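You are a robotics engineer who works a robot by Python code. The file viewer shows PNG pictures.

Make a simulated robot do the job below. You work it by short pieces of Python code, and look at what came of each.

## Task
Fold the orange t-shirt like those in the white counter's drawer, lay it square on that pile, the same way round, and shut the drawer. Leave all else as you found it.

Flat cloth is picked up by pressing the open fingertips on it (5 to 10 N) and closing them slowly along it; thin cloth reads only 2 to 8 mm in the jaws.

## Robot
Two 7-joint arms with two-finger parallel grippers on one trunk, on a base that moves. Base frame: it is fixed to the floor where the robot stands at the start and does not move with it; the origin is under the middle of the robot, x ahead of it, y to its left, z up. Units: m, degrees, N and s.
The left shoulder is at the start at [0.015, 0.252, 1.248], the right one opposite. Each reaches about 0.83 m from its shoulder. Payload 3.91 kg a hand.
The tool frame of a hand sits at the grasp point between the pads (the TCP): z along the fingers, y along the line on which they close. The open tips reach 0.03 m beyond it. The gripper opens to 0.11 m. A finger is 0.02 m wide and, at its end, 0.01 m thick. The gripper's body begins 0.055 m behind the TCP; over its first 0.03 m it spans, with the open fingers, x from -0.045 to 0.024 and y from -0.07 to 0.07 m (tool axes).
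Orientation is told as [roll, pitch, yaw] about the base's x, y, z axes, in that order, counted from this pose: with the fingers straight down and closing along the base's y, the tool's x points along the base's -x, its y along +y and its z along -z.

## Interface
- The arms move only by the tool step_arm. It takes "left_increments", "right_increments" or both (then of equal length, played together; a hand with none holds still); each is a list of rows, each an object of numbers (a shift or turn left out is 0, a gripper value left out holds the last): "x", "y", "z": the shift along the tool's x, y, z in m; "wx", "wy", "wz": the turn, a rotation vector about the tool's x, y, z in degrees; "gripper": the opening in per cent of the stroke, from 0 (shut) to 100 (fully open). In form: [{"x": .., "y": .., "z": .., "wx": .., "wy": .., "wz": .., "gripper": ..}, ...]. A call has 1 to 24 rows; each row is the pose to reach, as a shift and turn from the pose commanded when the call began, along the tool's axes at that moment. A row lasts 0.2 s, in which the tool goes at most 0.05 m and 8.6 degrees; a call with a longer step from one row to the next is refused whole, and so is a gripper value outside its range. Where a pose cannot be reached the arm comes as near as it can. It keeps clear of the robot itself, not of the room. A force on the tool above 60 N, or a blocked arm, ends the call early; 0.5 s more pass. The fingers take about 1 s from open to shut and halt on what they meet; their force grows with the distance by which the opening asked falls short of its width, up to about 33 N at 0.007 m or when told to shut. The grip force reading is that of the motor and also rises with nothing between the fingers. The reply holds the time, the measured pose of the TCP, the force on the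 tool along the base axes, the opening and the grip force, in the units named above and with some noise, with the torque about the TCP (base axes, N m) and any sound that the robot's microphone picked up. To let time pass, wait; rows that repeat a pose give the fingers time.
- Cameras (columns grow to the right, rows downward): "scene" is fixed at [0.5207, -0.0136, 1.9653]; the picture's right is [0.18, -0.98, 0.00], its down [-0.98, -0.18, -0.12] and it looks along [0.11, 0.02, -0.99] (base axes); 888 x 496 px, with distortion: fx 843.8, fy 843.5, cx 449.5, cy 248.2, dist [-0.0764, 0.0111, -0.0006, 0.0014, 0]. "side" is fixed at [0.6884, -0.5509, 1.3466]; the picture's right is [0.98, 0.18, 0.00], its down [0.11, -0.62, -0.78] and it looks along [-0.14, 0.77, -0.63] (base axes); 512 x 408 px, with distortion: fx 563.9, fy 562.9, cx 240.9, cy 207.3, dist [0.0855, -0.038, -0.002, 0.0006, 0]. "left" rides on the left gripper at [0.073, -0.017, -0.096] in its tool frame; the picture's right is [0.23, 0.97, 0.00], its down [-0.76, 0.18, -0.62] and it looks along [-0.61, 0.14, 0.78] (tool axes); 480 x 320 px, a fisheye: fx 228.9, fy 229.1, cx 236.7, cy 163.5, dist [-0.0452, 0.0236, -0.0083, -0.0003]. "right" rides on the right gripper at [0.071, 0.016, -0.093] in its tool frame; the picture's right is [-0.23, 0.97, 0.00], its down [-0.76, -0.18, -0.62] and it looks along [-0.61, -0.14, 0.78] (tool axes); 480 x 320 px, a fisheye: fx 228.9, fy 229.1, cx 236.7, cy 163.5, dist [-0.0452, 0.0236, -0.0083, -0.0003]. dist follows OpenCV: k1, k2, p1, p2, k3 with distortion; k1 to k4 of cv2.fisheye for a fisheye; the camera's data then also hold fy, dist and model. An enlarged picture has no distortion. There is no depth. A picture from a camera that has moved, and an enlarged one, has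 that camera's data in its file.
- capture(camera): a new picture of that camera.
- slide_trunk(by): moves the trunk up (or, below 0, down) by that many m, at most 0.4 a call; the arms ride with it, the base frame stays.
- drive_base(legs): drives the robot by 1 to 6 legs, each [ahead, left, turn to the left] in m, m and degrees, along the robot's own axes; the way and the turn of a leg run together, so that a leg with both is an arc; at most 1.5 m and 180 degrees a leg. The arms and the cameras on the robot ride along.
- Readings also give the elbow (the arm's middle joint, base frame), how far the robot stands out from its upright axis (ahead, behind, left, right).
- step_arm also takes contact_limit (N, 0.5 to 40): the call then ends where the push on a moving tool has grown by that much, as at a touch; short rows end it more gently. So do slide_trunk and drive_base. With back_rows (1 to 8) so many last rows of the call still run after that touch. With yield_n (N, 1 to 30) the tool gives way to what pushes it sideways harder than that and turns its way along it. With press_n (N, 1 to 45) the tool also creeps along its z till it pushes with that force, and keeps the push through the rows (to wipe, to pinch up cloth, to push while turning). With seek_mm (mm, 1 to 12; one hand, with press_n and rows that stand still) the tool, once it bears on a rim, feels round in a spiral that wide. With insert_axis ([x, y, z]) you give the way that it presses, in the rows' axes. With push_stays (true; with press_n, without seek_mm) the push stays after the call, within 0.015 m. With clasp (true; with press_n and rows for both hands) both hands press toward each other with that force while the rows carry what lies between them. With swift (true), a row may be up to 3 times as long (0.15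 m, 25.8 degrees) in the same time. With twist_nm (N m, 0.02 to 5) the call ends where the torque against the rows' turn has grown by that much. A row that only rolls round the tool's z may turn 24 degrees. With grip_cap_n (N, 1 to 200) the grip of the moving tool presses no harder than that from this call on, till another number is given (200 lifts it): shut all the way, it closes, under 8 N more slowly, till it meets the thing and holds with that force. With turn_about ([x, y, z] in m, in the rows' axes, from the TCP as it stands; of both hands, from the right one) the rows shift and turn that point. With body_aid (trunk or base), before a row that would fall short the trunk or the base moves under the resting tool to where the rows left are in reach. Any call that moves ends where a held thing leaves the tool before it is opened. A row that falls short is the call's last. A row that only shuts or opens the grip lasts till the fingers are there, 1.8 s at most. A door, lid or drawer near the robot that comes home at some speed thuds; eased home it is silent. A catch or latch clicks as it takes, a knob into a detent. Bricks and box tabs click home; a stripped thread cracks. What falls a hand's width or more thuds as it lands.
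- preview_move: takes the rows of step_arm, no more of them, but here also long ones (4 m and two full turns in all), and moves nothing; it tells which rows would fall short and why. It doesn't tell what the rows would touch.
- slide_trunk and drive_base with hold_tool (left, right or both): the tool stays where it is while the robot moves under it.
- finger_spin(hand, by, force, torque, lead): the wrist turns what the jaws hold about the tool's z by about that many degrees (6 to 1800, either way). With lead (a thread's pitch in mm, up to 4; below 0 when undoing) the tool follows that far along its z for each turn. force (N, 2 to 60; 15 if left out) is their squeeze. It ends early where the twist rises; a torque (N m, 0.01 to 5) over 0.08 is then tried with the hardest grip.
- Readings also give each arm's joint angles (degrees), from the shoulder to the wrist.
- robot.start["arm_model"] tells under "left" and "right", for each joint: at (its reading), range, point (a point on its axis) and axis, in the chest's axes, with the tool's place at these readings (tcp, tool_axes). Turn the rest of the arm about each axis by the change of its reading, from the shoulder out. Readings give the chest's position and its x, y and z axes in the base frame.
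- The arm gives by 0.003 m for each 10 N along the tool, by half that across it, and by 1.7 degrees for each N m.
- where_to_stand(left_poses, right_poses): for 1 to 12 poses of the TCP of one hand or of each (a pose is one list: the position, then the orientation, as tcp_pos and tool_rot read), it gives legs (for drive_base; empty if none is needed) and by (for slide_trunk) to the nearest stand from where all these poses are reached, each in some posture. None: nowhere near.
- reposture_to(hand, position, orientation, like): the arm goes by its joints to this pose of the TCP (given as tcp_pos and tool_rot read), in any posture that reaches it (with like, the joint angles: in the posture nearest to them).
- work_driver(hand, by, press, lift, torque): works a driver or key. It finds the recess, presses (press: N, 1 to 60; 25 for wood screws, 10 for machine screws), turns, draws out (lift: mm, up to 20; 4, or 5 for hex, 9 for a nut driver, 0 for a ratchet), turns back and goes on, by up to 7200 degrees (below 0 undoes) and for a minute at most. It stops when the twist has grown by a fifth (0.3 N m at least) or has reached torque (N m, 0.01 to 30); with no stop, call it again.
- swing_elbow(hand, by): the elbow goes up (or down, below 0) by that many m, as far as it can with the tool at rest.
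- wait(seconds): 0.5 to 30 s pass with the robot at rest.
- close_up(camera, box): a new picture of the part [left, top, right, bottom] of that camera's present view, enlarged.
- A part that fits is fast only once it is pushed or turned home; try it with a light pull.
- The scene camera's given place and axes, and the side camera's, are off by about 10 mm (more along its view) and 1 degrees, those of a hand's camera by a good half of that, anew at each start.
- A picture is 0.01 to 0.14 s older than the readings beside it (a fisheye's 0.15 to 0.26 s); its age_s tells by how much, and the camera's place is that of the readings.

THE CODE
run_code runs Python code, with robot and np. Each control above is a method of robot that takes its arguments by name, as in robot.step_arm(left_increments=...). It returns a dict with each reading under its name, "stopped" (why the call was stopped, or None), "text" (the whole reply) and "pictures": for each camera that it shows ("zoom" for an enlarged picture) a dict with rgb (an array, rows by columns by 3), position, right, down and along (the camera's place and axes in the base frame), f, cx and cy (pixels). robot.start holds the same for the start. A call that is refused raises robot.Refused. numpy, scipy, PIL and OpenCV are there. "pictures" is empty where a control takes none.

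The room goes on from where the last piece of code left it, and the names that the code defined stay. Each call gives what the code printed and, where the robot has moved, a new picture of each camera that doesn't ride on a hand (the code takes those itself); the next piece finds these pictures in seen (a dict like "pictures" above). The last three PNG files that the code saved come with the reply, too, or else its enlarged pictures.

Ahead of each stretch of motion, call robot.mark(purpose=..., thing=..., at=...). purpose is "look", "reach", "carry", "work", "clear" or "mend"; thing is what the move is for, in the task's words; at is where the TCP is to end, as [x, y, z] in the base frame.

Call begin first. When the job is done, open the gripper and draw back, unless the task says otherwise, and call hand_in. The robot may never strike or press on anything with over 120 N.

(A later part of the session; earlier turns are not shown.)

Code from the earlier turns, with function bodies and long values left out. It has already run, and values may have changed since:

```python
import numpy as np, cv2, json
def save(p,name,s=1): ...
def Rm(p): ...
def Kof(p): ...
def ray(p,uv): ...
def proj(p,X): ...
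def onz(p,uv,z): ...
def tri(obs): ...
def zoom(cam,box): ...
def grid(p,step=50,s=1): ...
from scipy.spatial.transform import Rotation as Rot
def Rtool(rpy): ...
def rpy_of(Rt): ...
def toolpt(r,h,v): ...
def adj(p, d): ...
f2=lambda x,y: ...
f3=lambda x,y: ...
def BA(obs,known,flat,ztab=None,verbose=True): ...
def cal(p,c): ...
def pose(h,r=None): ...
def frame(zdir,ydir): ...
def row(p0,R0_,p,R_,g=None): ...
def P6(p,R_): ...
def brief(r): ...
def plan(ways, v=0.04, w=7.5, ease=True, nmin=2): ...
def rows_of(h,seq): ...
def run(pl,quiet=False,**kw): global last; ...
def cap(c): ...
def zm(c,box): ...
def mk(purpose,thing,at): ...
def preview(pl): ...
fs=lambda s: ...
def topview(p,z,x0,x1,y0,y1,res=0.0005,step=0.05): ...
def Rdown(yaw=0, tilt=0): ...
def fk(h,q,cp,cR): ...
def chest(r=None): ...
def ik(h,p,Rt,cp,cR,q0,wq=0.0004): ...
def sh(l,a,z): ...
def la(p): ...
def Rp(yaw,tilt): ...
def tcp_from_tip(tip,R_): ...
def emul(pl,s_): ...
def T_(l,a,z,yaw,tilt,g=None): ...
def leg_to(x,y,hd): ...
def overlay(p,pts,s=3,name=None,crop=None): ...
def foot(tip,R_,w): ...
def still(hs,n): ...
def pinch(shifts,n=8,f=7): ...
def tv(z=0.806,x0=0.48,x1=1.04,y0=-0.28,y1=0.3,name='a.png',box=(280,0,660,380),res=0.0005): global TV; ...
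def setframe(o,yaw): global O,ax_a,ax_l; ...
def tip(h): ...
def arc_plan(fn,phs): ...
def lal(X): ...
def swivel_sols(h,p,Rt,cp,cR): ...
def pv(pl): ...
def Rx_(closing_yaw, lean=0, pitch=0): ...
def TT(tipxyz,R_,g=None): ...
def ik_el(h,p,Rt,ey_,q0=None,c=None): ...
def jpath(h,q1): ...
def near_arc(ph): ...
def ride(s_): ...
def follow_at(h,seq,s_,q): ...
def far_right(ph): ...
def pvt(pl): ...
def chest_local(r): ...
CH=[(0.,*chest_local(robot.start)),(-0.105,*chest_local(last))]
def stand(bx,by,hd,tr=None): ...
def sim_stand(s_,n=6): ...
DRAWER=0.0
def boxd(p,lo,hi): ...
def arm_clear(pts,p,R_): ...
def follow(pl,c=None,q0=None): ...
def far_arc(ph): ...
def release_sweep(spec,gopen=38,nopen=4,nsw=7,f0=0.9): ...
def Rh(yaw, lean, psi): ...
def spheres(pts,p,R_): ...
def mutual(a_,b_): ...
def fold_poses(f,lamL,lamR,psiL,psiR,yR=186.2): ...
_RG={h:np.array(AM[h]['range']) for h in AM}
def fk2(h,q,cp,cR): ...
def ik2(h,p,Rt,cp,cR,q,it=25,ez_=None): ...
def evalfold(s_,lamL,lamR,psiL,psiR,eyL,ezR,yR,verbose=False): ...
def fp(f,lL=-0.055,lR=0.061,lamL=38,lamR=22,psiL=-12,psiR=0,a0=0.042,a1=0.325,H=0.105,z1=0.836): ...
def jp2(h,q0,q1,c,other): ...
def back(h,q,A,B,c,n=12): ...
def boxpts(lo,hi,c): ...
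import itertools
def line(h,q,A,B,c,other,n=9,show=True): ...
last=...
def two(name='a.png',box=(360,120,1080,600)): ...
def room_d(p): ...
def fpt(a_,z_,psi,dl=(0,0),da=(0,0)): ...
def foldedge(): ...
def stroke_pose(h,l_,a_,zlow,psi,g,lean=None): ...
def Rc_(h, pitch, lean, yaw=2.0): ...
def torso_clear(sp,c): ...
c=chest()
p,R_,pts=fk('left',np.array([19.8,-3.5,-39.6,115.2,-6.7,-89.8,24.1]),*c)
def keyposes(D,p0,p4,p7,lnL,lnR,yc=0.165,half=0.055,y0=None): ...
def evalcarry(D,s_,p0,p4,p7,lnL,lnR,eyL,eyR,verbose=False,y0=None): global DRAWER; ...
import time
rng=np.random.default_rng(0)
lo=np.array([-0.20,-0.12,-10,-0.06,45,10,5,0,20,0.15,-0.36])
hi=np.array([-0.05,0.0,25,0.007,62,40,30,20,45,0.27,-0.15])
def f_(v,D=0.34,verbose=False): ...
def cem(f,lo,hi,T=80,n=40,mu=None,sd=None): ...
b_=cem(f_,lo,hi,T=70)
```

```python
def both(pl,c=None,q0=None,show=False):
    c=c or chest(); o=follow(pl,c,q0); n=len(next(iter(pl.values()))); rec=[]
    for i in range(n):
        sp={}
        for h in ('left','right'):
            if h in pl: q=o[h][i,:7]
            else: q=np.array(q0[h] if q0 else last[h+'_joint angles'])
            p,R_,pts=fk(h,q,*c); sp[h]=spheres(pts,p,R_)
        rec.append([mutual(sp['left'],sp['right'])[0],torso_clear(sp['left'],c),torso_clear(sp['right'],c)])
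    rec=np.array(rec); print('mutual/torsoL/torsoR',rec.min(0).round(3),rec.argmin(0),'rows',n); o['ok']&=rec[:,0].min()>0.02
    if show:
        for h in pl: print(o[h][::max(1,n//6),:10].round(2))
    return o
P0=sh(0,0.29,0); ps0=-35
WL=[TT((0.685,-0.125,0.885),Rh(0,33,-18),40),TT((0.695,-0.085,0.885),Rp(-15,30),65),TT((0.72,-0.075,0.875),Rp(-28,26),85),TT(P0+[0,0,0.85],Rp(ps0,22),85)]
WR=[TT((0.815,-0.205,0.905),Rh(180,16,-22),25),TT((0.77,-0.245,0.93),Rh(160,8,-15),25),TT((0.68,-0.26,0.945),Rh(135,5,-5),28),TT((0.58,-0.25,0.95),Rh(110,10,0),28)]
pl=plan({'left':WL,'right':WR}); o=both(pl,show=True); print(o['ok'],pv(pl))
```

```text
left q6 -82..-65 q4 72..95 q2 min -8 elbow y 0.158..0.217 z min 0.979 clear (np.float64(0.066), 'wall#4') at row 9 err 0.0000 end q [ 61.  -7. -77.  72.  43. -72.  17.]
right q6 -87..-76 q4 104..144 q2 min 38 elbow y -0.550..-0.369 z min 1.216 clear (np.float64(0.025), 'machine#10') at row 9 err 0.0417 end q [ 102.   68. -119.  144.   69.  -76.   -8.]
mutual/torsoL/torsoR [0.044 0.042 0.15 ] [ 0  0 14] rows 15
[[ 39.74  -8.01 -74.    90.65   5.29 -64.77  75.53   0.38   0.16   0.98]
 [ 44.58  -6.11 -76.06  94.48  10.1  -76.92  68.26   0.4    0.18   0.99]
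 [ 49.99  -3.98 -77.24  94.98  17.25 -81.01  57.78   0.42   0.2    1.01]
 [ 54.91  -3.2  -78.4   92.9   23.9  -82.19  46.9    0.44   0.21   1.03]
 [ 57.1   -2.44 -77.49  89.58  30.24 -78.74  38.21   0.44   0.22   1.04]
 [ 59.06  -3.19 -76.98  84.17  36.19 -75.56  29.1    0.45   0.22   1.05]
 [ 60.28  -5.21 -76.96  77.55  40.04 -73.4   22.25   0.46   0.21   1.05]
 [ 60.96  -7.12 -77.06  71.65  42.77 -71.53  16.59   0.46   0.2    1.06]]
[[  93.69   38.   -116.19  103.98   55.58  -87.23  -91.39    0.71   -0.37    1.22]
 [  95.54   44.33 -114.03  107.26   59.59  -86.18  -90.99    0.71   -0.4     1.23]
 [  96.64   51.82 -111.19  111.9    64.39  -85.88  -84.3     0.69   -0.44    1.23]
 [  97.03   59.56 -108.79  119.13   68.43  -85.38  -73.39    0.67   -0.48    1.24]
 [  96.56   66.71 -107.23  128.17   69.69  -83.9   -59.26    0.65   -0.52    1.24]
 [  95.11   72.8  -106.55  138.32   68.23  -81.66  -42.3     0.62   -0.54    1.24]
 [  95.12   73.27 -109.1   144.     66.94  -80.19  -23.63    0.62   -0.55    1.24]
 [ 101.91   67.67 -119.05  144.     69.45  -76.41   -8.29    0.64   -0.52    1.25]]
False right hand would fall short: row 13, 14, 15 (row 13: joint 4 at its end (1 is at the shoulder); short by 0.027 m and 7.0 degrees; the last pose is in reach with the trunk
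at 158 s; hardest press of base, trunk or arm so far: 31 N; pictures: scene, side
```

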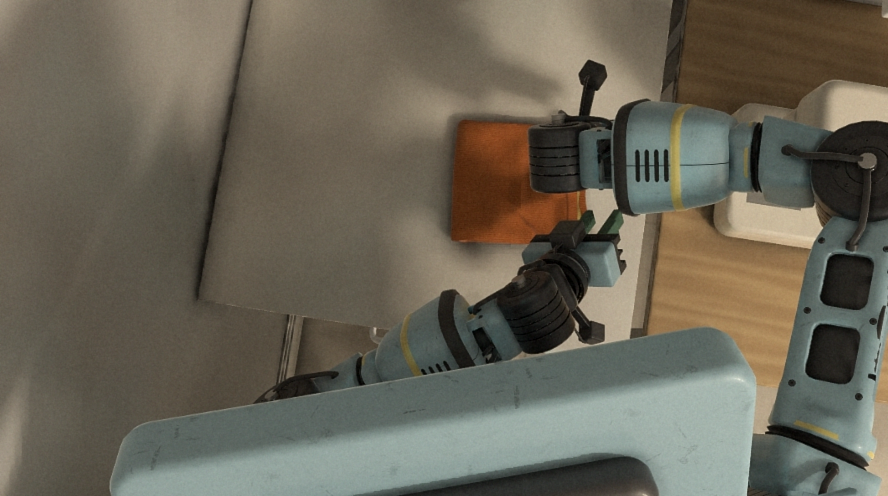

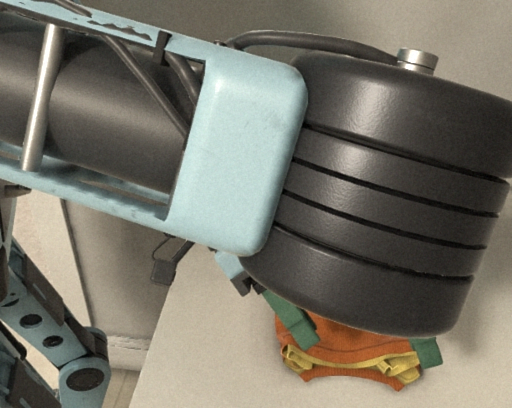

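```python
P1=np.array([0.474+0.102,0.169,0]); 
def dragposes(ps0,ln0,ln1,z=0.812,g=85,n=6,turn=86.3,Pa=None,Pb=None):
    Pa=P0 if Pa is None else Pa; Pb=P1 if Pb is None else Pb; out=[]
    for f in np.linspace(0,1,n+1):
        ln=ln0+(ln1-ln0)*f; R_=Rp(ps0+turn*f,ln); cx=-0.01*R_[:,0]*np.sign(R_[2,0])
        out.append(TT(Pa+(Pb-Pa)*f+[0,0,z]-cx,R_,g))
    return out
WR=[TT((0.815,-0.19,0.90),Rh(186,18,-22),25),TT((0.80,-0.21,0.925),Rh(186,12,-16),25),TT((0.78,-0.225,0.94),Rh(186,8,-12),28),TT((0.765,-0.23,0.945),Rh(186,6,-10),28)]
for ps0,ln0,ln1 in ((-35,22,12),(-25,22,12),(-15,22,8),(-45,22,15)):
    DP=dragposes(ps0,ln0,ln1)
    WL=[TT((0.685,-0.125,0.885),Rh(0,33,-18),40),TT((0.695,-0.085,0.885),Rp(ps0*0.45,30),65),TT((0.72,-0.075,0.875),Rp(ps0*0.8,26),85),(DP[0][0]+[0,0,0.04],DP[0][1],85)]
    pl=plan({'left':WL,'right':WR}); print('==',ps0); o=both(pl); 
    q0={h:o[h][-1,:7] for h in pl}; o2=both({'left':dragposes(ps0,ln0,ln1,n=12)},q0=q0); print(o2['left'][::3,:10].round(2))
```

```text
== -35
left q6 -82..-65 q4 69..95 q2 min -9 elbow y 0.158..0.218 z min 0.979 clear (np.float64(0.066), 'wall#4') at row 7 err 0.0000 end q [ 62.  -9. -76.  69.  43. -72.  16.]
right q6 -87..-82 q4 104..119 q2 min 38 elbow y -0.482..-0.366 z min 1.216 clear (np.float64(0.051), 'machine#11') at row 9 err 0.0000 end q [ 101.   59. -110.  119.   74.  -82. -102.]
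mutual/torsoL/torsoR [0.042 0.042 0.24 ] [0 0 0] rows 10
left q6 -103..-66 q4 64..108 q2 min -10 elbow y 0.177..0.319 z min 0.982 clear (np.float64(-0.039), 'wall#4') at row 12 err 0.0000 end q [  37.   22.  -57.  108.   24. -103.   88.]
mutual/torsoL/torsoR [0.068 0.088 0.249] [0 0 0] rows 13
[[  58.95   -9.91  -77.87   63.59   41.7   -66.29   13.58    0.46    0.18    1.05]
 [  54.16    0.07  -75.82   80.92   31.78  -78.04   38.39    0.43    0.23    1.03]
 [  49.      7.97  -71.68   92.64   26.35  -88.77   57.36    0.39    0.26    1.01]
 [  43.33   15.28  -65.52  101.43   24.02  -97.3    73.34    0.35    0.29    0.99]
 [  36.92   22.48  -57.15  108.26   24.2  -103.05   87.57    0.31    0.32    0.98]]
== -25
left q6 -84..-65 q4 70..95 q2 min -10 elbow y 0.158..0.207 z min 0.979 clear (np.float64(0.076), 'wall#4') at row 6 err 0.0000 end q [ 60. -10. -75.  70.  37. -74.  26.]
right q6 -87..-82 q4 104..119 q2 min 37 elbow y -0.482..-0.366 z min 1.216 clear (np.float64(0.051), 'machine#11') at row 8 err 0.0000 end q [ 101.   59. -110.  119.   74.  -82. -102.]
mutual/torsoL/torsoR [0.042 0.042 0.24 ] [0 0 0] rows 9
left q6 -106..-69 q4 64..107 q2 min -11 elbow y 0.170..0.302 z min 0.972 clear (np.float64(-0.022), 'wall#4') at row 12 err 0.0000 end q [  35.   20.  -54.  107.   21. -106.   94.]
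mutual/torsoL/torsoR [0.061 0.082 0.249] [0 0 0] rows 13
[[  57.32  -10.94  -76.79   64.22   35.48  -68.8    24.8     0.46    0.17    1.05]
 [  52.4    -1.72  -74.25   80.27   27.04  -81.45   47.5     0.43    0.21    1.02]
 [  47.1     5.81  -69.57   91.48   22.5   -92.39   65.22    0.39    0.25    1.  ]
 [  41.22   12.83  -62.74  100.18   20.6  -100.84   80.36    0.35    0.28    0.98]
 [  34.53   19.64  -53.6   107.16   20.88 -106.48   93.9     0.3     0.3     0.97]]
== -15
left q6 -85..-65 q4 70..94 q2 min -12 elbow y 0.158..0.195 z min 0.979 clear (np.float64(0.089), 'wall#4') at row 5 err 0.0000 end q [ 58. -12. -74.  70.  31. -77.  36.]
right q6 -87..-82 q4 104..119 q2 min 37 elbow y -0.482..-0.365 z min 1.215 clear (np.float64(0.051), 'machine#11') at row 7 err 0.0000 end q [ 101.   59. -110.  119.   74.  -82. -102.]
mutual/torsoL/torsoR [0.043 0.042 0.24 ] [0 0 0] rows 8
left q6 -109..-72 q4 64..105 q2 min -12 elbow y 0.159..0.288 z min 0.965 clear (np.float64(-0.008), 'wall#4') at row 12 err 0.0000 end q [  32.   17.  -48.  105.   22. -109.   99.]
mutual/torsoL/torsoR [0.053 0.074 0.249] [0 0 0] rows 13
[[  55.79  -12.45  -75.63   63.92   29.76  -71.65   35.23    0.45    0.16    1.04]
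 [  51.08   -4.14  -72.31   78.24   23.67  -85.22   55.6     0.43    0.2     1.02]
 [  45.8     3.18  -66.58   88.87   20.95  -96.14   71.96    0.39    0.23    0.99]
 [  39.63   10.29  -58.45   97.74   20.45 -104.02   86.2     0.35    0.26    0.98]
 [  32.35   17.16  -47.86  105.33   21.77 -108.71   99.      0.3     0.29    0.96]]
== -45
left q6 -80..-65 q4 68..95 q2 min -8 elbow y 0.158..0.226 z min 0.979 clear (np.float64(0.057), 'wall#4') at row 7 err 0.0000 end q [ 63.  -8. -77.  68.  49. -70.   4.]
right q6 -87..-82 q4 104..119 q2 min 38 elbow y -0.482..-0.366 z min 1.216 clear (np.float64(0.051), 'machine#11') at row 10 err 0.0000 end q [ 101.   59. -110.  119.   74.  -82. -102.]
mutual/torsoL/torsoR [0.042 0.043 0.24 ] [0 0 0] rows 11
left q6 -99..-64 q4 62..111 q2 min -9 elbow y 0.182..0.332 z min 0.990 clear (np.float64(-0.052), 'wall#4') at row 12 err 0.0000 end q [ 38.  25. -61. 111.  23. -99.  81.]
mutual/torsoL/torsoR [0.073 0.092 0.249] [0 0 0] rows 13
[[ 60.54  -9.45 -78.74  62.04  48.21 -64.42   1.51   0.46   0.18   1.06]
 [ 55.6    1.88 -77.16  81.6   36.16 -74.35  28.83   0.43   0.24   1.03]
 [ 50.24  10.41 -73.63  94.47  28.65 -84.47  49.39   0.39   0.28   1.01]
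 [ 44.55  17.88 -68.4  103.73  24.58 -93.12  66.43   0.35   0.31   1.  ]
 [ 38.41  25.04 -61.25 110.53  23.38 -99.48  81.46   0.3    0.33   0.99]]
at 158 s; hardest press of base, trunk or arm so far: 31 N; pictures: none, as the robot has not moved
```

```python
def track(h,q,seq,c):
    rec=[]
    for p,R_,g in seq:
        q,e,pts=ik2(h,p,R_,*c,q,12); sp=spheres(pts,p,R_); rec.append(np.r_[q,pts[3],e,arm_clear(pts,p,R_)[0],torso_clear(sp,c)])
    return np.array(rec)
c=chest(); qL0=np.array(last['left_joint angles']); res=[]
for ps0,ln0,ln1 in itertools.product((-100,-80,-60,-40,-20,0),(15,25,35,45),(0,15,30,40)):
    DP=dragposes(ps0,ln0,ln1,n=8); ap=plan({'left':[(DP[0][0]+[0,0,0.04],DP[0][1],85)]},v=0.06,w=12)['left']
    r=track('left',qL0,ap+DP,c)
    sc=min(r[:,11].min()*1e3,r[:,12].min()*1e3-10,(115-abs(r[:,5]).max())*4,(r[:,1].min()+23)*4)-r[:,10].max()*1e4
    res.append((round(sc),ps0,ln0,ln1,r[len(ap),:10].round(2).tolist(),r[-1,:10].round(2).tolist()))
res.sort(key=lambda x:-x[0])
for r in res[:8]: print(r)
```

```text
(18, 0, 35, 0, [51.03, -10.08, -79.85, 71.8, 10.06, -70.92, 59.66, 0.43, 0.16, 1.02], [27.69, 12.62, -37.95, 104.03, 22.75, -110.4, 106.36, 0.29, 0.26, 0.95])
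(13, -20, 45, 30, [52.76, -0.19, -85.34, 80.04, 11.27, -52.52, 49.59, 0.42, 0.22, 1.02], [30.61, 14.51, -59.18, 107.09, -3.84, -111.55, 97.76, 0.3, 0.27, 0.95])
(12, 0, 45, 0, [47.69, -7.36, -82.56, 75.8, -2.74, -66.98, 66.27, 0.41, 0.17, 1.0], [25.42, 9.57, -34.28, 104.03, 18.4, -111.83, 102.29, 0.29, 0.24, 0.94])
(9, -20, 45, 40, [52.76, -0.19, -85.34, 80.04, 11.27, -52.52, 49.59, 0.42, 0.22, 1.02], [29.37, 12.63, -63.68, 104.94, -16.03, -112.59, 98.27, 0.3, 0.25, 0.95])
(4, -20, 35, 40, [55.98, -4.13, -83.59, 75.29, 23.82, -59.68, 42.03, 0.44, 0.2, 1.03], [33.59, 14.45, -68.46, 104.94, -10.67, -113.7, 103.37, 0.31, 0.27, 0.96])
(4, 0, 25, 0, [54.29, -13.81, -76.83, 64.62, 21.28, -74.52, 53.15, 0.45, 0.15, 1.04], [29.84, 15.14, -41.28, 104.03, 26.39, -108.94, 109.76, 0.3, 0.28, 0.96])
(4, 0, 25, 15, [54.29, -13.81, -76.83, 64.62, 21.28, -74.52, 53.15, 0.45, 0.15, 1.04], [32.17, 13.59, -49.71, 103.67, 13.17, -114.0, 112.99, 0.31, 0.27, 0.96])
(1, 0, 35, 15, [51.03, -10.08, -79.85, 71.8, 10.06, -70.92, 59.66, 0.43, 0.16, 1.02], [29.68, 11.41, -46.36, 103.67, 9.11, -114.68, 109.22, 0.3, 0.25, 0.95])
at 158 s; hardest press of base, trunk or arm so far: 31 N; pictures: none, as the robot has not moved
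```

```python
res=[]
for ps0,ln0,ln1,ey_ in itertools.product((-100,-80,-60,-40,-20),(15,25,35),(0,15,30),(0.08,0.11,0.14)):
    DP=dragposes(ps0,ln0,ln1,n=8)
    q,e,pts=ik2('left',DP[0][0],DP[0][1],*c,[45,-10,-60,70,20,-70,ps0+40],60,(1,ey_))
    r=track('left',q,DP,c)
    sc=min(r[:,11].min()*1e3,r[:,12].min()*1e3-5,(115-abs(r[:,5]).max())*4,(r[:,1].min()+23)*6)-r[:,10].max()*1e4
    res.append((round(sc),ps0,ln0,ln1,ey_,r[0,:10].round(2).tolist(),r[-1,:10].round(2).tolist(),r[:,12].min().round(3)))
res.sort(key=lambda x:-x[0])
for r in res[:8]: print(r)
```

```text
(45, -60, 25, 15, 0.14, [46.43, -14.87, -51.64, 60.42, 33.67, -73.71, -31.79, 0.43, 0.14, 1.02], [16.46, 7.46, -32.42, 111.96, 1.58, -102.33, 36.99, 0.25, 0.21, 0.93], np.float64(0.051))
(43, -80, 35, 15, 0.14, [46.66, -15.72, -42.1, 53.2, 45.64, -74.45, -63.76, 0.43, 0.14, 1.02], [13.98, 5.58, -27.37, 112.88, 4.42, -100.16, 12.97, 0.24, 0.2, 0.93], np.float64(0.049))
(38, -60, 25, 30, 0.14, [46.43, -14.87, -51.64, 60.42, 33.67, -73.71, -31.79, 0.43, 0.14, 1.02], [7.71, 8.95, -34.91, 117.72, -12.22, -88.32, 38.25, 0.2, 0.2, 0.92], np.float64(0.044))
(36, -40, 25, 30, 0.14, [44.0, -13.87, -55.06, 65.93, 24.17, -72.32, -6.68, 0.42, 0.14, 1.01], [11.62, 6.13, -39.43, 113.29, -20.3, -97.17, 58.72, 0.22, 0.19, 0.92], np.float64(0.042))
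(35, -80, 35, 30, 0.14, [46.66, -15.72, -42.1, 53.2, 45.64, -74.45, -63.76, 0.43, 0.14, 1.02], [2.87, 5.87, -25.02, 119.74, -2.17, -82.31, 9.66, 0.18, 0.18, 0.92], np.float64(0.04))
(35, -40, 25, 15, 0.14, [44.0, -13.87, -55.06, 65.93, 24.17, -72.32, -6.68, 0.42, 0.14, 1.01], [17.21, 4.83, -33.09, 109.93, -4.03, -106.06, 55.32, 0.26, 0.2, 0.93], np.float64(0.044))
(29, -80, 25, 30, 0.14, [52.59, -16.46, -53.17, 50.39, 45.74, -75.19, -54.67, 0.45, 0.14, 1.04], [9.21, 16.76, -34.61, 119.74, 2.8, -82.24, 23.22, 0.19, 0.24, 0.93], np.float64(0.063))
(26, -20, 25, 30, 0.14, [45.09, -13.75, -61.45, 67.31, 17.04, -73.04, 20.4, 0.42, 0.14, 1.01], [19.01, 5.61, -45.24, 107.09, -19.85, -108.34, 81.57, 0.26, 0.2, 0.93], np.float64(0.046))
at 158 s; hardest press of base, trunk or arm so far: 31 N; pictures: none, as the robot has not moved
```

```python
DP=dragposes(-60,25,15,n=8); HV=(DP[0][0]+[0,0,0.055],DP[0][1],85)
qS=ik2('left',DP[0][0],DP[0][1],*c,[46,-15,-52,60,34,-74,-32],60,(1,0.142))[0]
qH,e,pts=ik2('left',HV[0],HV[1],*c,qS); print(qH.round(),pts[3].round(3),torso_clear(spheres(pts,*HV[:2]),c))
WR=[TT((0.812,-0.20,0.91),Rh(186,15,-19),25),TT((0.775,-0.228,0.945),Rh(186,6,-10),28)]
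WL=[TT((0.695,-0.16,0.895),Rh(4,35,-28),45),TT((0.69,-0.13,0.90),Rh(0,33,-22),70)]
pl=plan({'left':WL,'right':WR}); o=both(pl); print(o['ok'],pv(pl))
p,R_,pts=fk('right',o['right'][-1,:7],*c); spR=spheres(pts,p,R_); q0=o['left'][-1,:7]
for f in np.linspace(0,1,9):
    p,R_,pts=fk('left',q0+(qH-q0)*f,*c); sp=spheres(pts,p,R_); print((p+0.03*R_[:,2]).round(3),round(abs(R_[2,1])*0.045,3),pts[3].round(3),arm_clear(pts,p,R_),round(mutual(sp,spR)[0],3),round(torso_clear(sp,c),3))
```

```text
[ 49. -14. -51.  68.  35. -82. -27.] [0.436 0.149 1.024] 0.06031968769261359
left q6 -77..-64 q4 90..96 q2 min -9 elbow y 0.154..0.181 z min 0.980 clear (np.float64(0.102), 'wall#4') at row 4 err 0.0000 end q [ 46.  -6. -75.  96.  13. -77.  67.]
right q6 -86..-82 q4 105..116 q2 min 39 elbow y -0.478..-0.377 z min 1.220 clear (np.float64(0.052), 'machine#6') at row 1 err 0.0000 end q [ 101.   59. -109.  116.   74.  -82. -103.]
mutual/torsoL/torsoR [0.045 0.04  0.244] [0 0 0] rows 5
True ok
[ 0.69 -0.13  0.9 ] 0.014 [0.406 0.181 0.997] (np.float64(0.102), 'wall#4') 0.079 0.067
[ 0.703 -0.121  0.896] 0.01 [0.411 0.177 1.   ] (np.float64(0.106), 'wall#4') 0.068 0.066
[ 0.714 -0.112  0.891] 0.007 [0.415 0.173 1.003] (np.float64(0.11), 'wall#4') 0.059 0.065
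[ 0.724 -0.105  0.887] 0.004 [0.419 0.169 1.007] (np.float64(0.114), 'wall#0') 0.054 0.064
[ 0.732 -0.098  0.883] 0.002 [0.422 0.165 1.01 ] (np.float64(0.114), 'wall#0') 0.052 0.063
[ 0.738 -0.092  0.88 ] 0.001 [0.426 0.161 1.014] (np.float64(0.114), 'wall#0') 0.053 0.063
[ 0.743 -0.088  0.876] 0.0 [0.43  0.157 1.017] (np.float64(0.114), 'wall#0') 0.055 0.062
[ 0.746 -0.085  0.874] 0.0 [0.433 0.153 1.021] (np.float64(0.114), 'wall#0') 0.058 0.061
[ 0.748 -0.083  0.871] 0.0 [0.436 0.149 1.024] (np.float64(0.114), 'wall#0') 0.061 0.06
at 158 s; hardest press of base, trunk or arm so far: 31 N; pictures: scene, side
```

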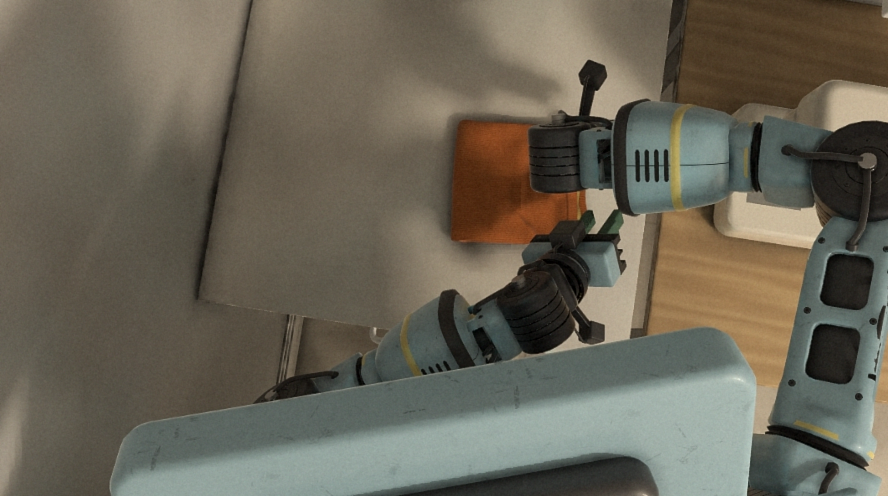

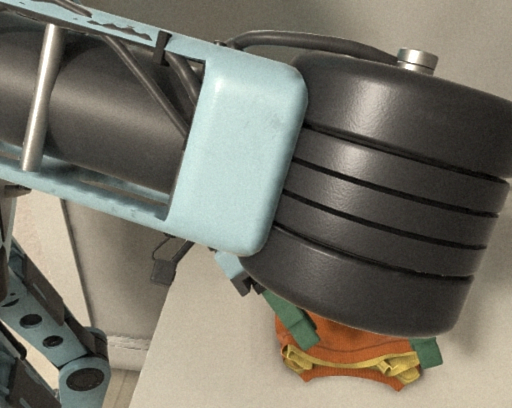

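```python
pl=plan({'left':[WL[0],(WL[1][0],WL[1][1],85)],'right':WR}); 
mk('clear','orange t-shirt',WR[-1][0]); run(pl,quiet=True); print(last['stopped'],last['left_elbow'],last['right_elbow'])
if not last['stopped']:
    mk('reach','orange t-shirt (folded)',HV[0])
    last=robot.reposture_to(hand='left',position=[float(v) for v in HV[0]],orientation=[float(v) for v in rpy_of(HV[1])],like=[float(v) for v in qH]); brief(last)
    L=cap('left'); overlay(L,foot(P0+[0,0,0.8],DP[0][1],0.094),s=3,name='a.png'); grid(cap('right'),s=3).save('b.png')
    print(pv({'left':[DP[0]]+DP}))
```

```text
None [0.407, 0.1821, 0.997] [0.674, -0.478, 1.2521]
Traceback (most recent call last):
  File "code104", line 5, in <module>
    last=robot.reposture_to(hand='left',position=[float(v) for v in HV[0]],orientation=[float(v) for v in rpy_of(HV[1])],like=[float(v) for v in qH]); brief(last)
Refused: it found no way there; nothing moved
at 160 s; hardest press of base, trunk or arm so far: 31 N; pictures: scene, side
```

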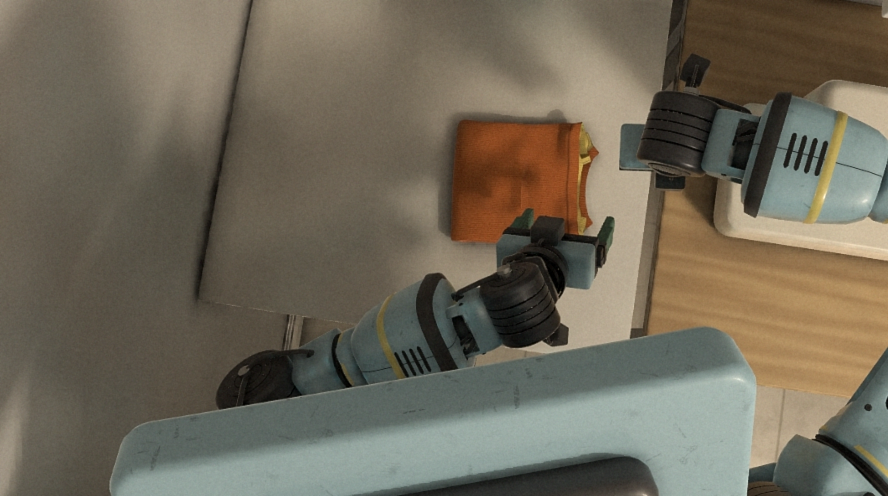

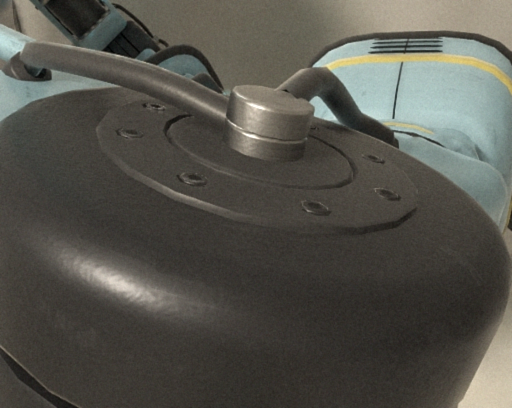

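```python
tv(z=0.815,x0=0.6,x1=0.88,y0=-0.22,y1=0.08,name='a.png',box=(430,90,620,270),res=0.0003)
c=chest(); res=[]
for ps0,ln0,ln1,ey_ in itertools.product((-100,-85,-70,-55,-40),(25,35,42),(5,15,25,35),(0.15,0.165,0.18,0.195)):
    DP=dragposes(ps0,ln0,ln1,n=8)
    q,e,pts=ik2('left',DP[0][0],DP[0][1],*c,[45,-10,-60,70,20,-70,ps0+40],60,(1,ey_))
    r=track('left',q,DP,c)
    sc=min(r[:,11].min()*1e3,r[:,12].min()*1e3-5,(115-abs(r[:,5]).max())*4,(r[:,1].min()+15)*6)-r[:,10].max()*1e4
    res.append((round(sc),ps0,ln0,ln1,ey_,r[0,:10].round(2).tolist(),r[-1,:10].round(2).tolist(),r[:,12].min().round(3)))
res.sort(key=lambda x:-x[0])
for r in res[:6]: print(r)
for ps0,ln0 in ((-60,25),(-60,35),(-40,35),(-80,35)):
    DP=dragposes(ps0,ln0,15,n=8); p2=plan({'left':[(DP[0][0]+[0,0,0.05],DP[0][1],85),DP[0]]}); print(ps0,ln0,pv(p2))
```

```text
(53, -40, 35, 25, 0.18, [43.58, -6.05, -61.49, 73.49, 28.8, -60.89, -2.13, 0.4, 0.18, 0.99], [16.15, 9.01, -40.87, 112.65, -11.13, -101.31, 61.86, 0.24, 0.22, 0.93], np.float64(0.061))
(47, -55, 35, 25, 0.18, [45.22, -6.83, -57.92, 68.66, 40.8, -62.15, -24.48, 0.41, 0.18, 1.0], [14.7, 12.29, -39.63, 115.55, -5.67, -95.78, 48.6, 0.23, 0.23, 0.93], np.float64(0.068))
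(40, -40, 35, 35, 0.195, [47.48, -4.18, -67.26, 73.5, 32.34, -58.53, 2.49, 0.41, 0.19, 1.0], [17.16, 13.55, -50.14, 113.44, -18.69, -98.09, 70.47, 0.23, 0.24, 0.93], np.float64(0.057))
(39, -70, 42, 25, 0.18, [45.38, -7.32, -51.98, 62.03, 55.69, -62.32, -51.66, 0.41, 0.18, 1.0], [12.4, 13.55, -35.86, 117.4, 0.09, -90.82, 32.22, 0.21, 0.23, 0.93], np.float64(0.069))
(39, -55, 35, 15, 0.18, [45.22, -6.83, -57.92, 68.66, 40.8, -62.15, -24.48, 0.41, 0.18, 1.0], [20.0, 11.61, -37.64, 111.55, 5.32, -102.89, 48.06, 0.26, 0.24, 0.94], np.float64(0.068))
(39, -55, 42, 15, 0.18, [40.13, -5.59, -52.81, 71.3, 41.64, -57.72, -30.92, 0.39, 0.18, 0.98], [15.7, 5.42, -31.3, 111.55, -1.45, -103.16, 39.79, 0.25, 0.2, 0.93], np.float64(0.05))
-60 25 ok
-60 35 ok
-40 35 ok
-80 35 ok
at 160 s; hardest press of base, trunk or arm so far: 31 N; pictures: scene, side, a.png
```

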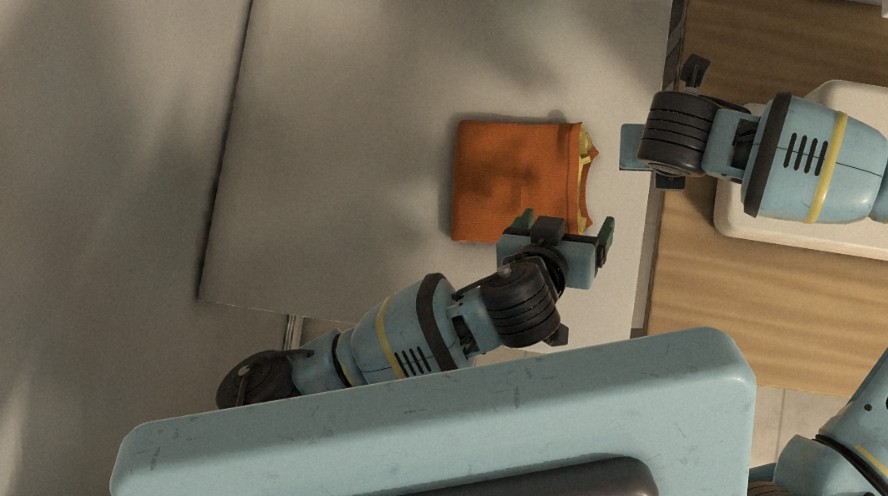

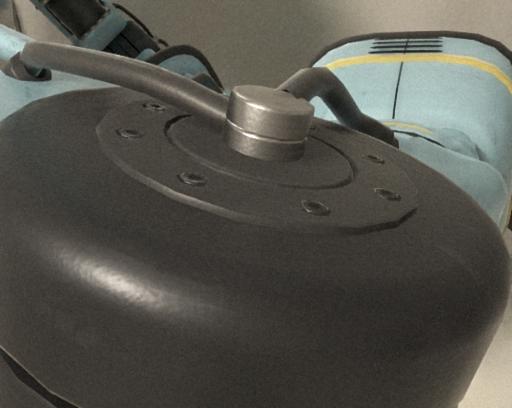

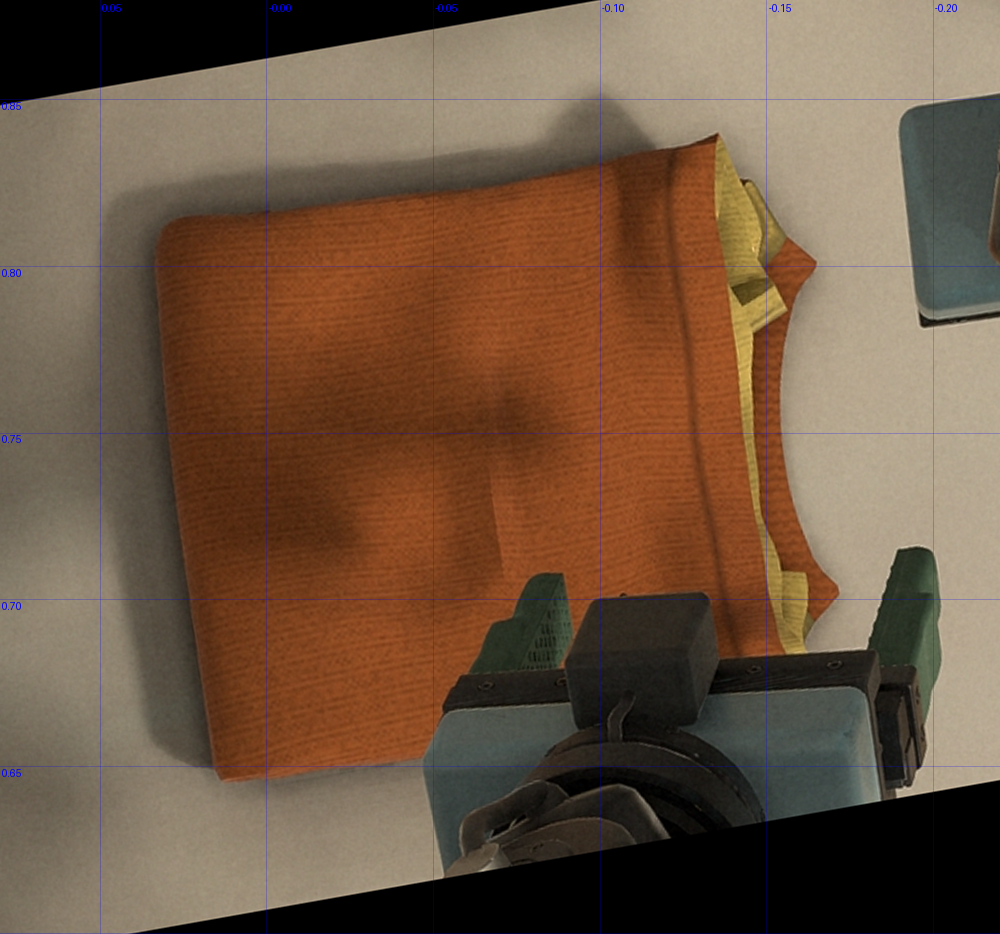

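```python
P0=sh(0.0,0.283,0); P1=np.array([0.474+0.095,0.169,0])
DP=dragposes(-46,35,25,n=12,turn=86.0); HV=(DP[0][0]+[0,0,0.045],DP[0][1],85)
p,R_,pts=fk('right',np.array(last['right_joint angles']),*c); spR=spheres(pts,p,R_); q0=np.array(last['left_joint angles'])
for ey_ in (0.18,0.19,0.2):
    qS=ik2('left',DP[0][0],DP[0][1],*c,[44,-6,-60,72,33,-61,-10],60,(1,ey_))[0]; r=track('left',qS,DP,c); qH,e,pts=ik2('left',HV[0],HV[1],*c,qS)
    m=[]
    for f in np.linspace(0,1,9):
        p,R_,pts=fk('left',q0+(qH-q0)*f,*c); m.append([(p+0.03*R_[:,2])[2]-abs(R_[2,1])*0.055-0.006,mutual(spheres(pts,p,R_),spR)[0]])
    print(ey_,qH.round(),'end elbow',r[-1,7:10].round(3),'clear',r[:,11].min(),'path',np.min(m,0).round(3))
    try:
        mk('reach','orange t-shirt (folded)',HV[0])
        last=robot.reposture_to(hand='left',position=[float(v) for v in HV[0]],orientation=[float(v) for v in rpy_of(HV[1])],like=[float(v) for v in qH]); brief(last); break
    except robot.Refused as e: print(e)
o=both({'left':DP}); print(o['ok'],pv({'left':DP})); print(o['left'][::3,:10].round(2))
```

```text
0.18 [ 45.  -6. -57.  79.  33. -69. -10.] end elbow [0.224 0.206 0.925] clear 0.056 path [0.857 0.068]
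t=162.3 stopped=None
 left: p=[0.7362, -0.0616, 0.8871] rot=[-0.1, -35.1, -46.0] F=[0.2, -0.3, 0.3] w=0.0932 gf=0.2 q=[44.9, -5.4, -56.8, 79.3, 33.4, -68.7, -9.7] el=[0.4069, 0.1879, 0.998]
 right: p=[0.7708, -0.2223, 0.975] rot=[9.9, 5.9, -173.2] F=[-0.3, -0.3, 0.1] w=0.0313 gf=0.0 q=[101.4, 58.6, -110.1, 116.6, 74.6, -81.6, -103.1] el=[0.6748, -0.4778, 1.252]
 base=[0.2855, -0.0756, 22.7] out=[0.48, 0.28, 0.31, 0.6] chest=[0.2733, -0.08, 1.257] trunk=[-0.507, 0.007]
 hardest press of base, trunk or arm so far: 31 N | stops so far: 3
left q6 -98..-62 q4 73..115 q2 min -6 elbow y 0.181..0.204 z min 0.923 clear (np.float64(0.056), 'counter#10') at row 0 err 0.0000 end q [ 11.   7. -37. 115. -13. -98.  51.]
mutual/torsoL/torsoR [0.115 0.05  0.255] [ 0 12  0] rows 13
True ok
[[ 42.93  -5.87 -57.97  72.92  32.97 -62.09 -12.76   0.4    0.18   0.99]
 [ 32.83   0.86 -54.56  90.96  14.83 -71.84  10.17   0.34   0.2    0.96]
 [ 24.32   4.39 -50.14 102.35   1.67 -81.74  26.8    0.29   0.2    0.94]
 [ 17.28   6.29 -44.36 109.99  -7.48 -90.66  40.09   0.25   0.2    0.93]
 [ 11.49   7.15 -36.53 115.34 -13.04 -98.19  51.27   0.22   0.2    0.92]]
at 162 s; hardest press of base, trunk or arm so far: 31 N; pictures: scene, side
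```

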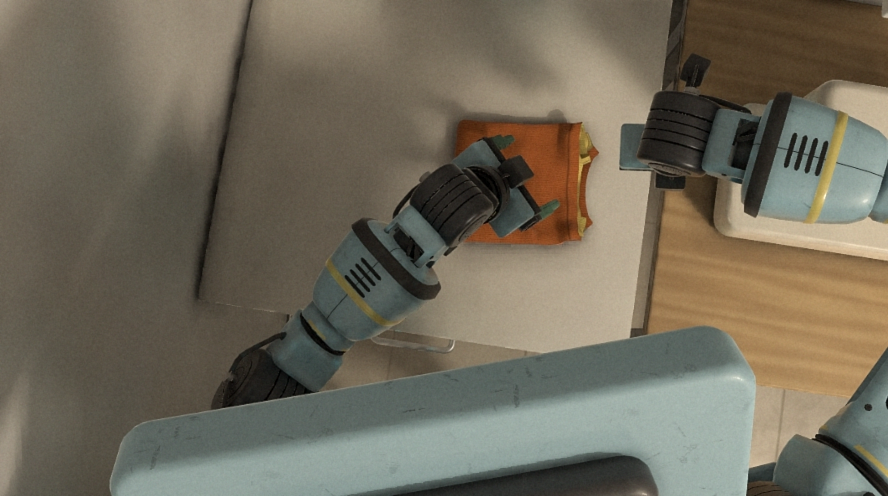

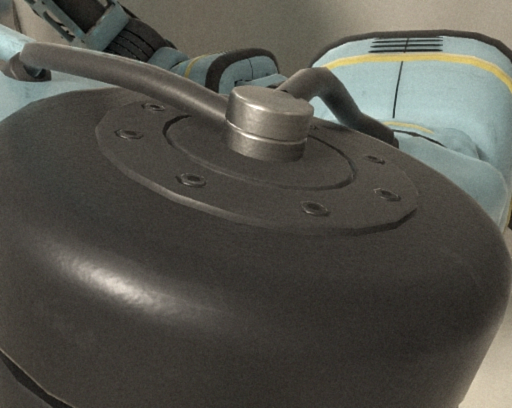

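```python
tgt=(DP[0][0]+[0,0,-0.006],DP[0][1],85); mk('reach','orange t-shirt (folded)',tgt[0])
pl=plan({'left':[(DP[0][0]+[0,0,0.012],DP[0][1],85)]},v=0.015)
pl['left']+=[(DP[0][0]+[0,0,z],DP[0][1],85) for z in np.arange(0.009,-0.0071,-0.003)]
run(pl,contact_limit=3)
R_=pose('left')[1]; print('low corner',(tip('left')-0.01*R_[:,0]*np.sign(R_[2,0])).round(4))
grid(cap('left'),s=3).save('a.png'); tv(z=0.815,x0=0.6,x1=0.88,y0=-0.22,y1=0.08,name='b.png',box=(430,90,620,270),res=0.0003)
```

```text
t=165.3 stopped=stopped in row 10 (left hand): the force on the tool changed by as much as was asked; the commanded pose now lies on the row's line, as far along as the tool got
 left: p=[0.7365, -0.0618, 0.8445] rot=[0.1, -35.2, -46.0] F=[0.1, 0.0, 2.4] w=0.0932 gf=0.1 q=[42.9, -5.8, -57.9, 73.3, 32.8, -62.2, -12.6] el=[0.3998, 0.1811, 0.991]
 right: p=[0.7706, -0.2224, 0.9747] rot=[10.0, 5.9, -173.2] F=[-0.2, -0.1, 0.1] w=0.0313 gf=0.0 q=[101.3, 58.6, -110.1, 116.6, 74.6, -81.6, -103.1] el=[0.6748, -0.4778, 1.252]
 base=[0.2855, -0.0756, 22.7] out=[0.48, 0.28, 0.31, 0.6] chest=[0.2731, -0.0801, 1.257] trunk=[-0.507, 0.007]
 left joints allow a turn about the tool's z of: [240.0, -30.0] | hardest press of base, trunk or arm so far: 31 N | stops so far: 3 | stopped in row 10 (left hand): the force on the tool changed by as much as was asked; the commanded pose now lies on the row's line, as far along as the tool got
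low corner [ 0.7429 -0.0683  0.8142]
at 165 s; hardest press of base, trunk or arm so far: 31 N; pictures: scene, side, a.png, b.png
```

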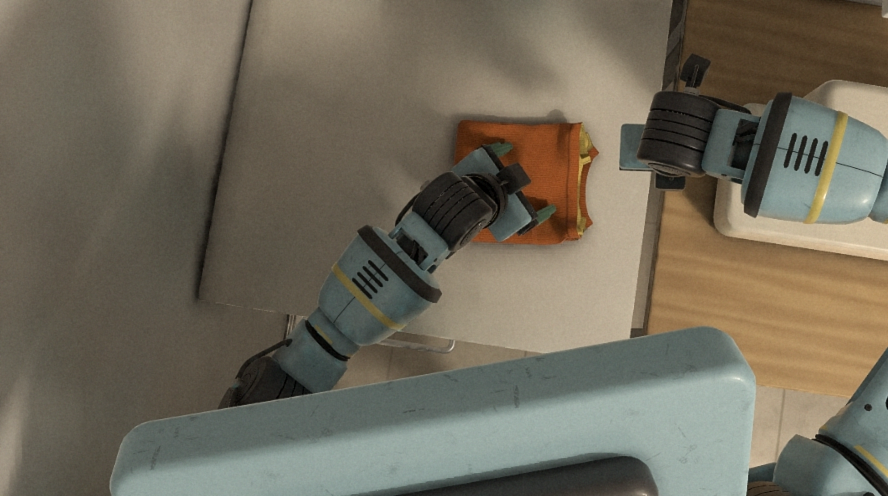

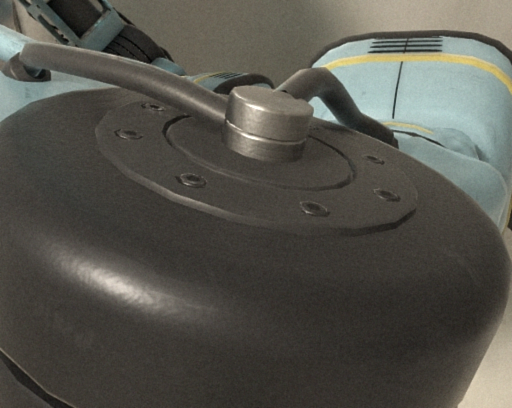

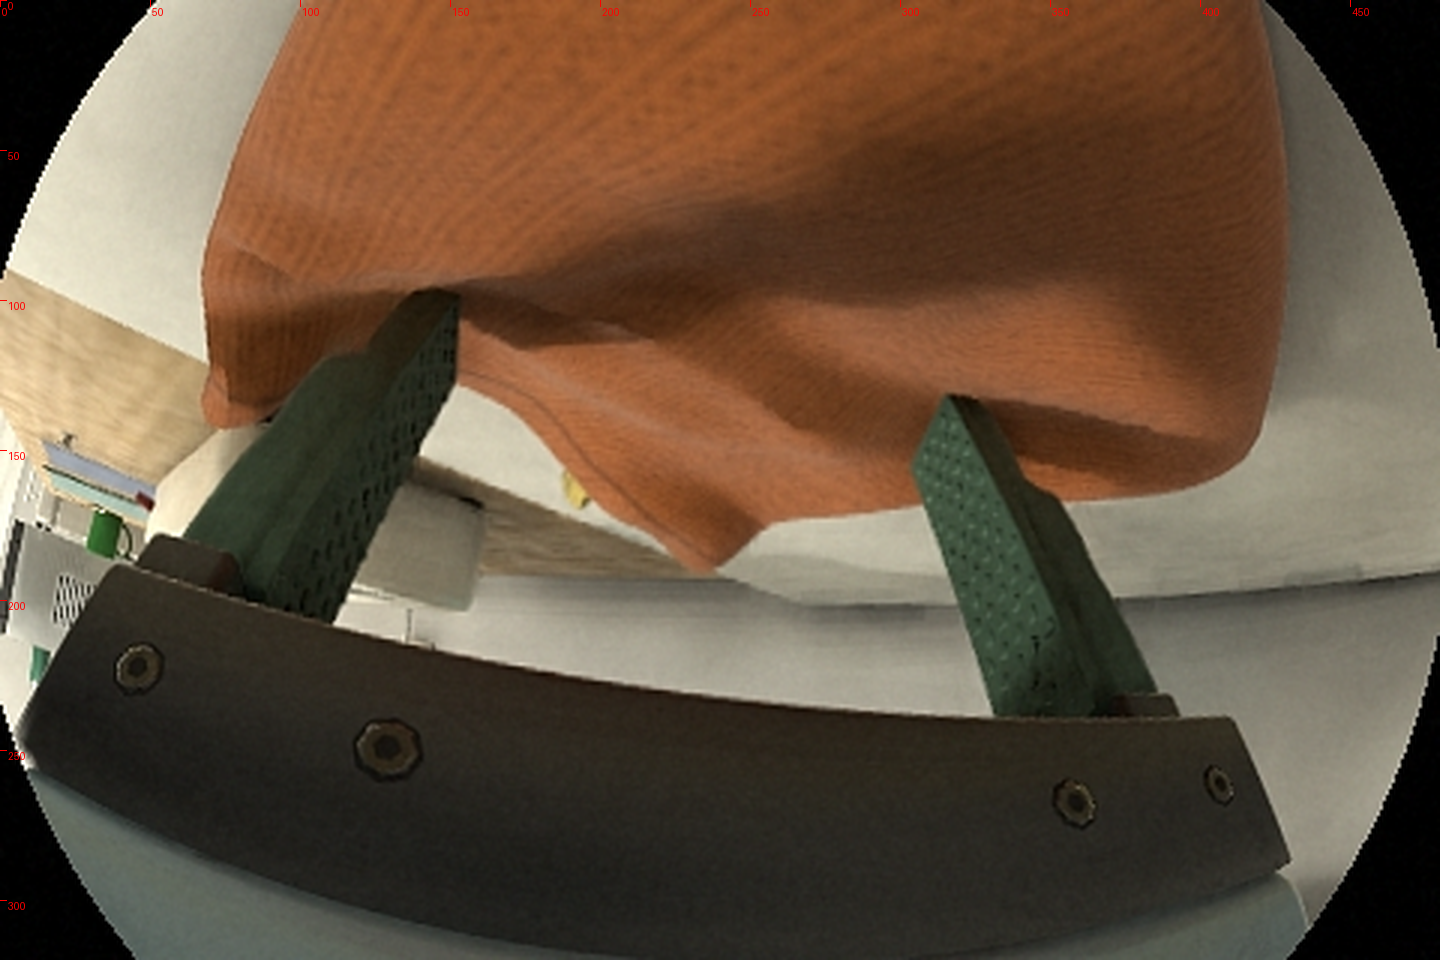

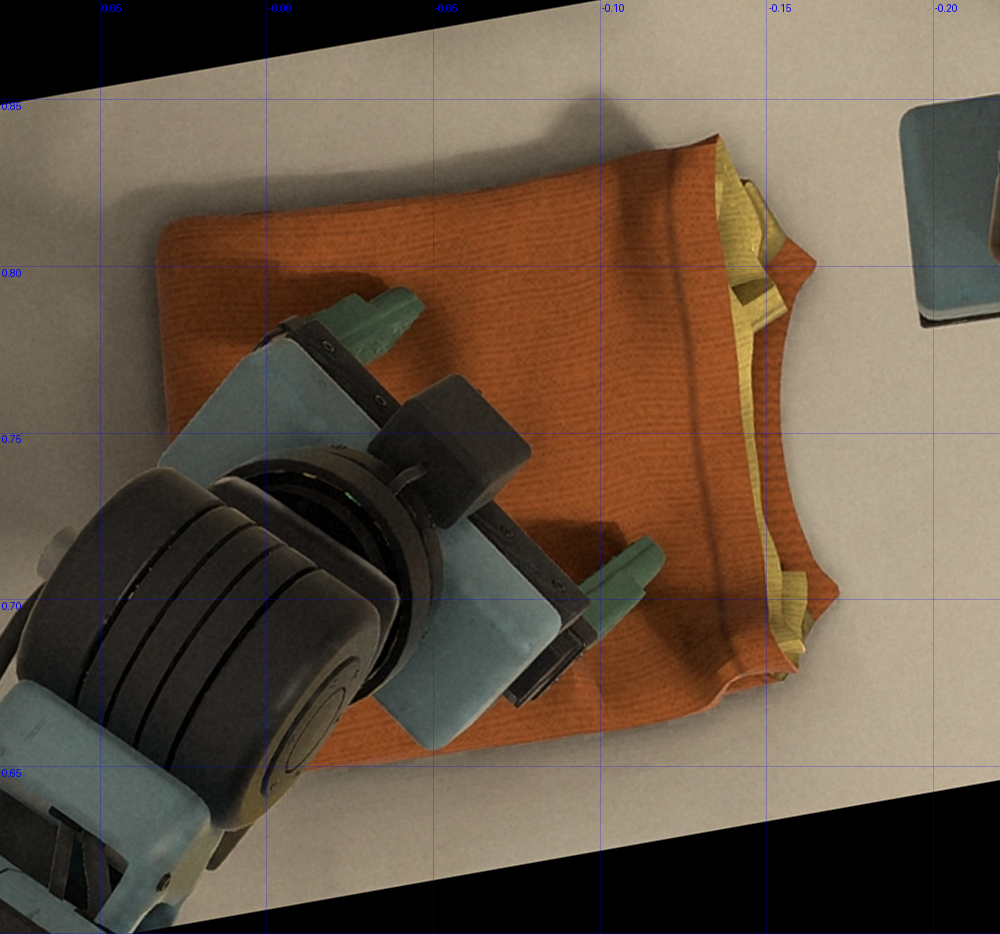

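```python
def lowc(h='left'):
    R_=pose(h)[1]; return tip(h)-0.01*R_[:,0]*np.sign(R_[2,0])
def dragf(f,z):
    ln=35-10*f; R_=Rp(-46+86*f,ln); cx=-0.01*R_[:,0]*np.sign(R_[2,0]); return TT(P0+(P1-P0)*f+[0,0,z]-cx,R_,85)
z=lowc()[2]; pl=plan({'left':[dragf(f,z) for f in (0.125,0.25)]},v=0.013,w=4)
mk('carry','orange t-shirt (slide to the counter edge)',dragf(1,z)[0])
o=both(pl)
if o['ok']:
    R_=pose('left')[1]; ax=[round(float(v),4) for v in R_.T@np.array([0,0,-1.])]
    try: run(pl,press_n=4,insert_axis=ax)
    except robot.Refused as e: print(e); run(pl,press_n=4)
    print(lowc().round(4)); grid(cap('left'),s=3).save('a.png'); tv(z=0.815,x0=0.53,x1=0.88,y0=-0.17,y1=0.18,name='b.png',box=(350,80,620,300),res=0.00035)
```

```text
left q6 -72..-63 q4 75..91 q2 min -5 elbow y 0.184..0.202 z min 0.957 clear (np.float64(0.058), 'counter#10') at row 0 err 0.0000 end q [ 33.   1. -55.  91.  15. -72.  10.]
mutual/torsoL/torsoR [0.117 0.061 0.255] [0 6 0] rows 7
t=167.1 stopped=None
 left: p=[0.692, -0.0067, 0.8443] rot=[0.0, -32.5, -24.7] F=[0.7, -1.0, 2.2] w=0.0932 gf=0.0 q=[33.3, 1.1, -55.0, 91.1, 15.3, -72.0, 10.5] el=[0.3439, 0.202, 0.9581]
 right: p=[0.7708, -0.2225, 0.9748] rot=[9.9, 5.9, -173.2] F=[-0.2, 0.0, 0.1] w=0.0313 gf=0.0 q=[101.4, 58.6, -110.1, 116.6, 74.6, -81.6, -103.1] el=[0.6748, -0.4778, 1.252]
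 base=[0.2855, -0.0756, 22.7] out=[0.48, 0.28, 0.32, 0.6] chest=[0.2732, -0.0802, 1.257] trunk=[-0.507, 0.007]
 left joints allow a turn about the tool's z of: [280.0, -30.0] | hardest press of base, trunk or arm so far: 31 N | stops so far: 3
[ 0.699  -0.0099  0.8136]
at 167 s; hardest press of base, trunk or arm so far: 31 N; pictures: scene, side, a.png, b.png
```

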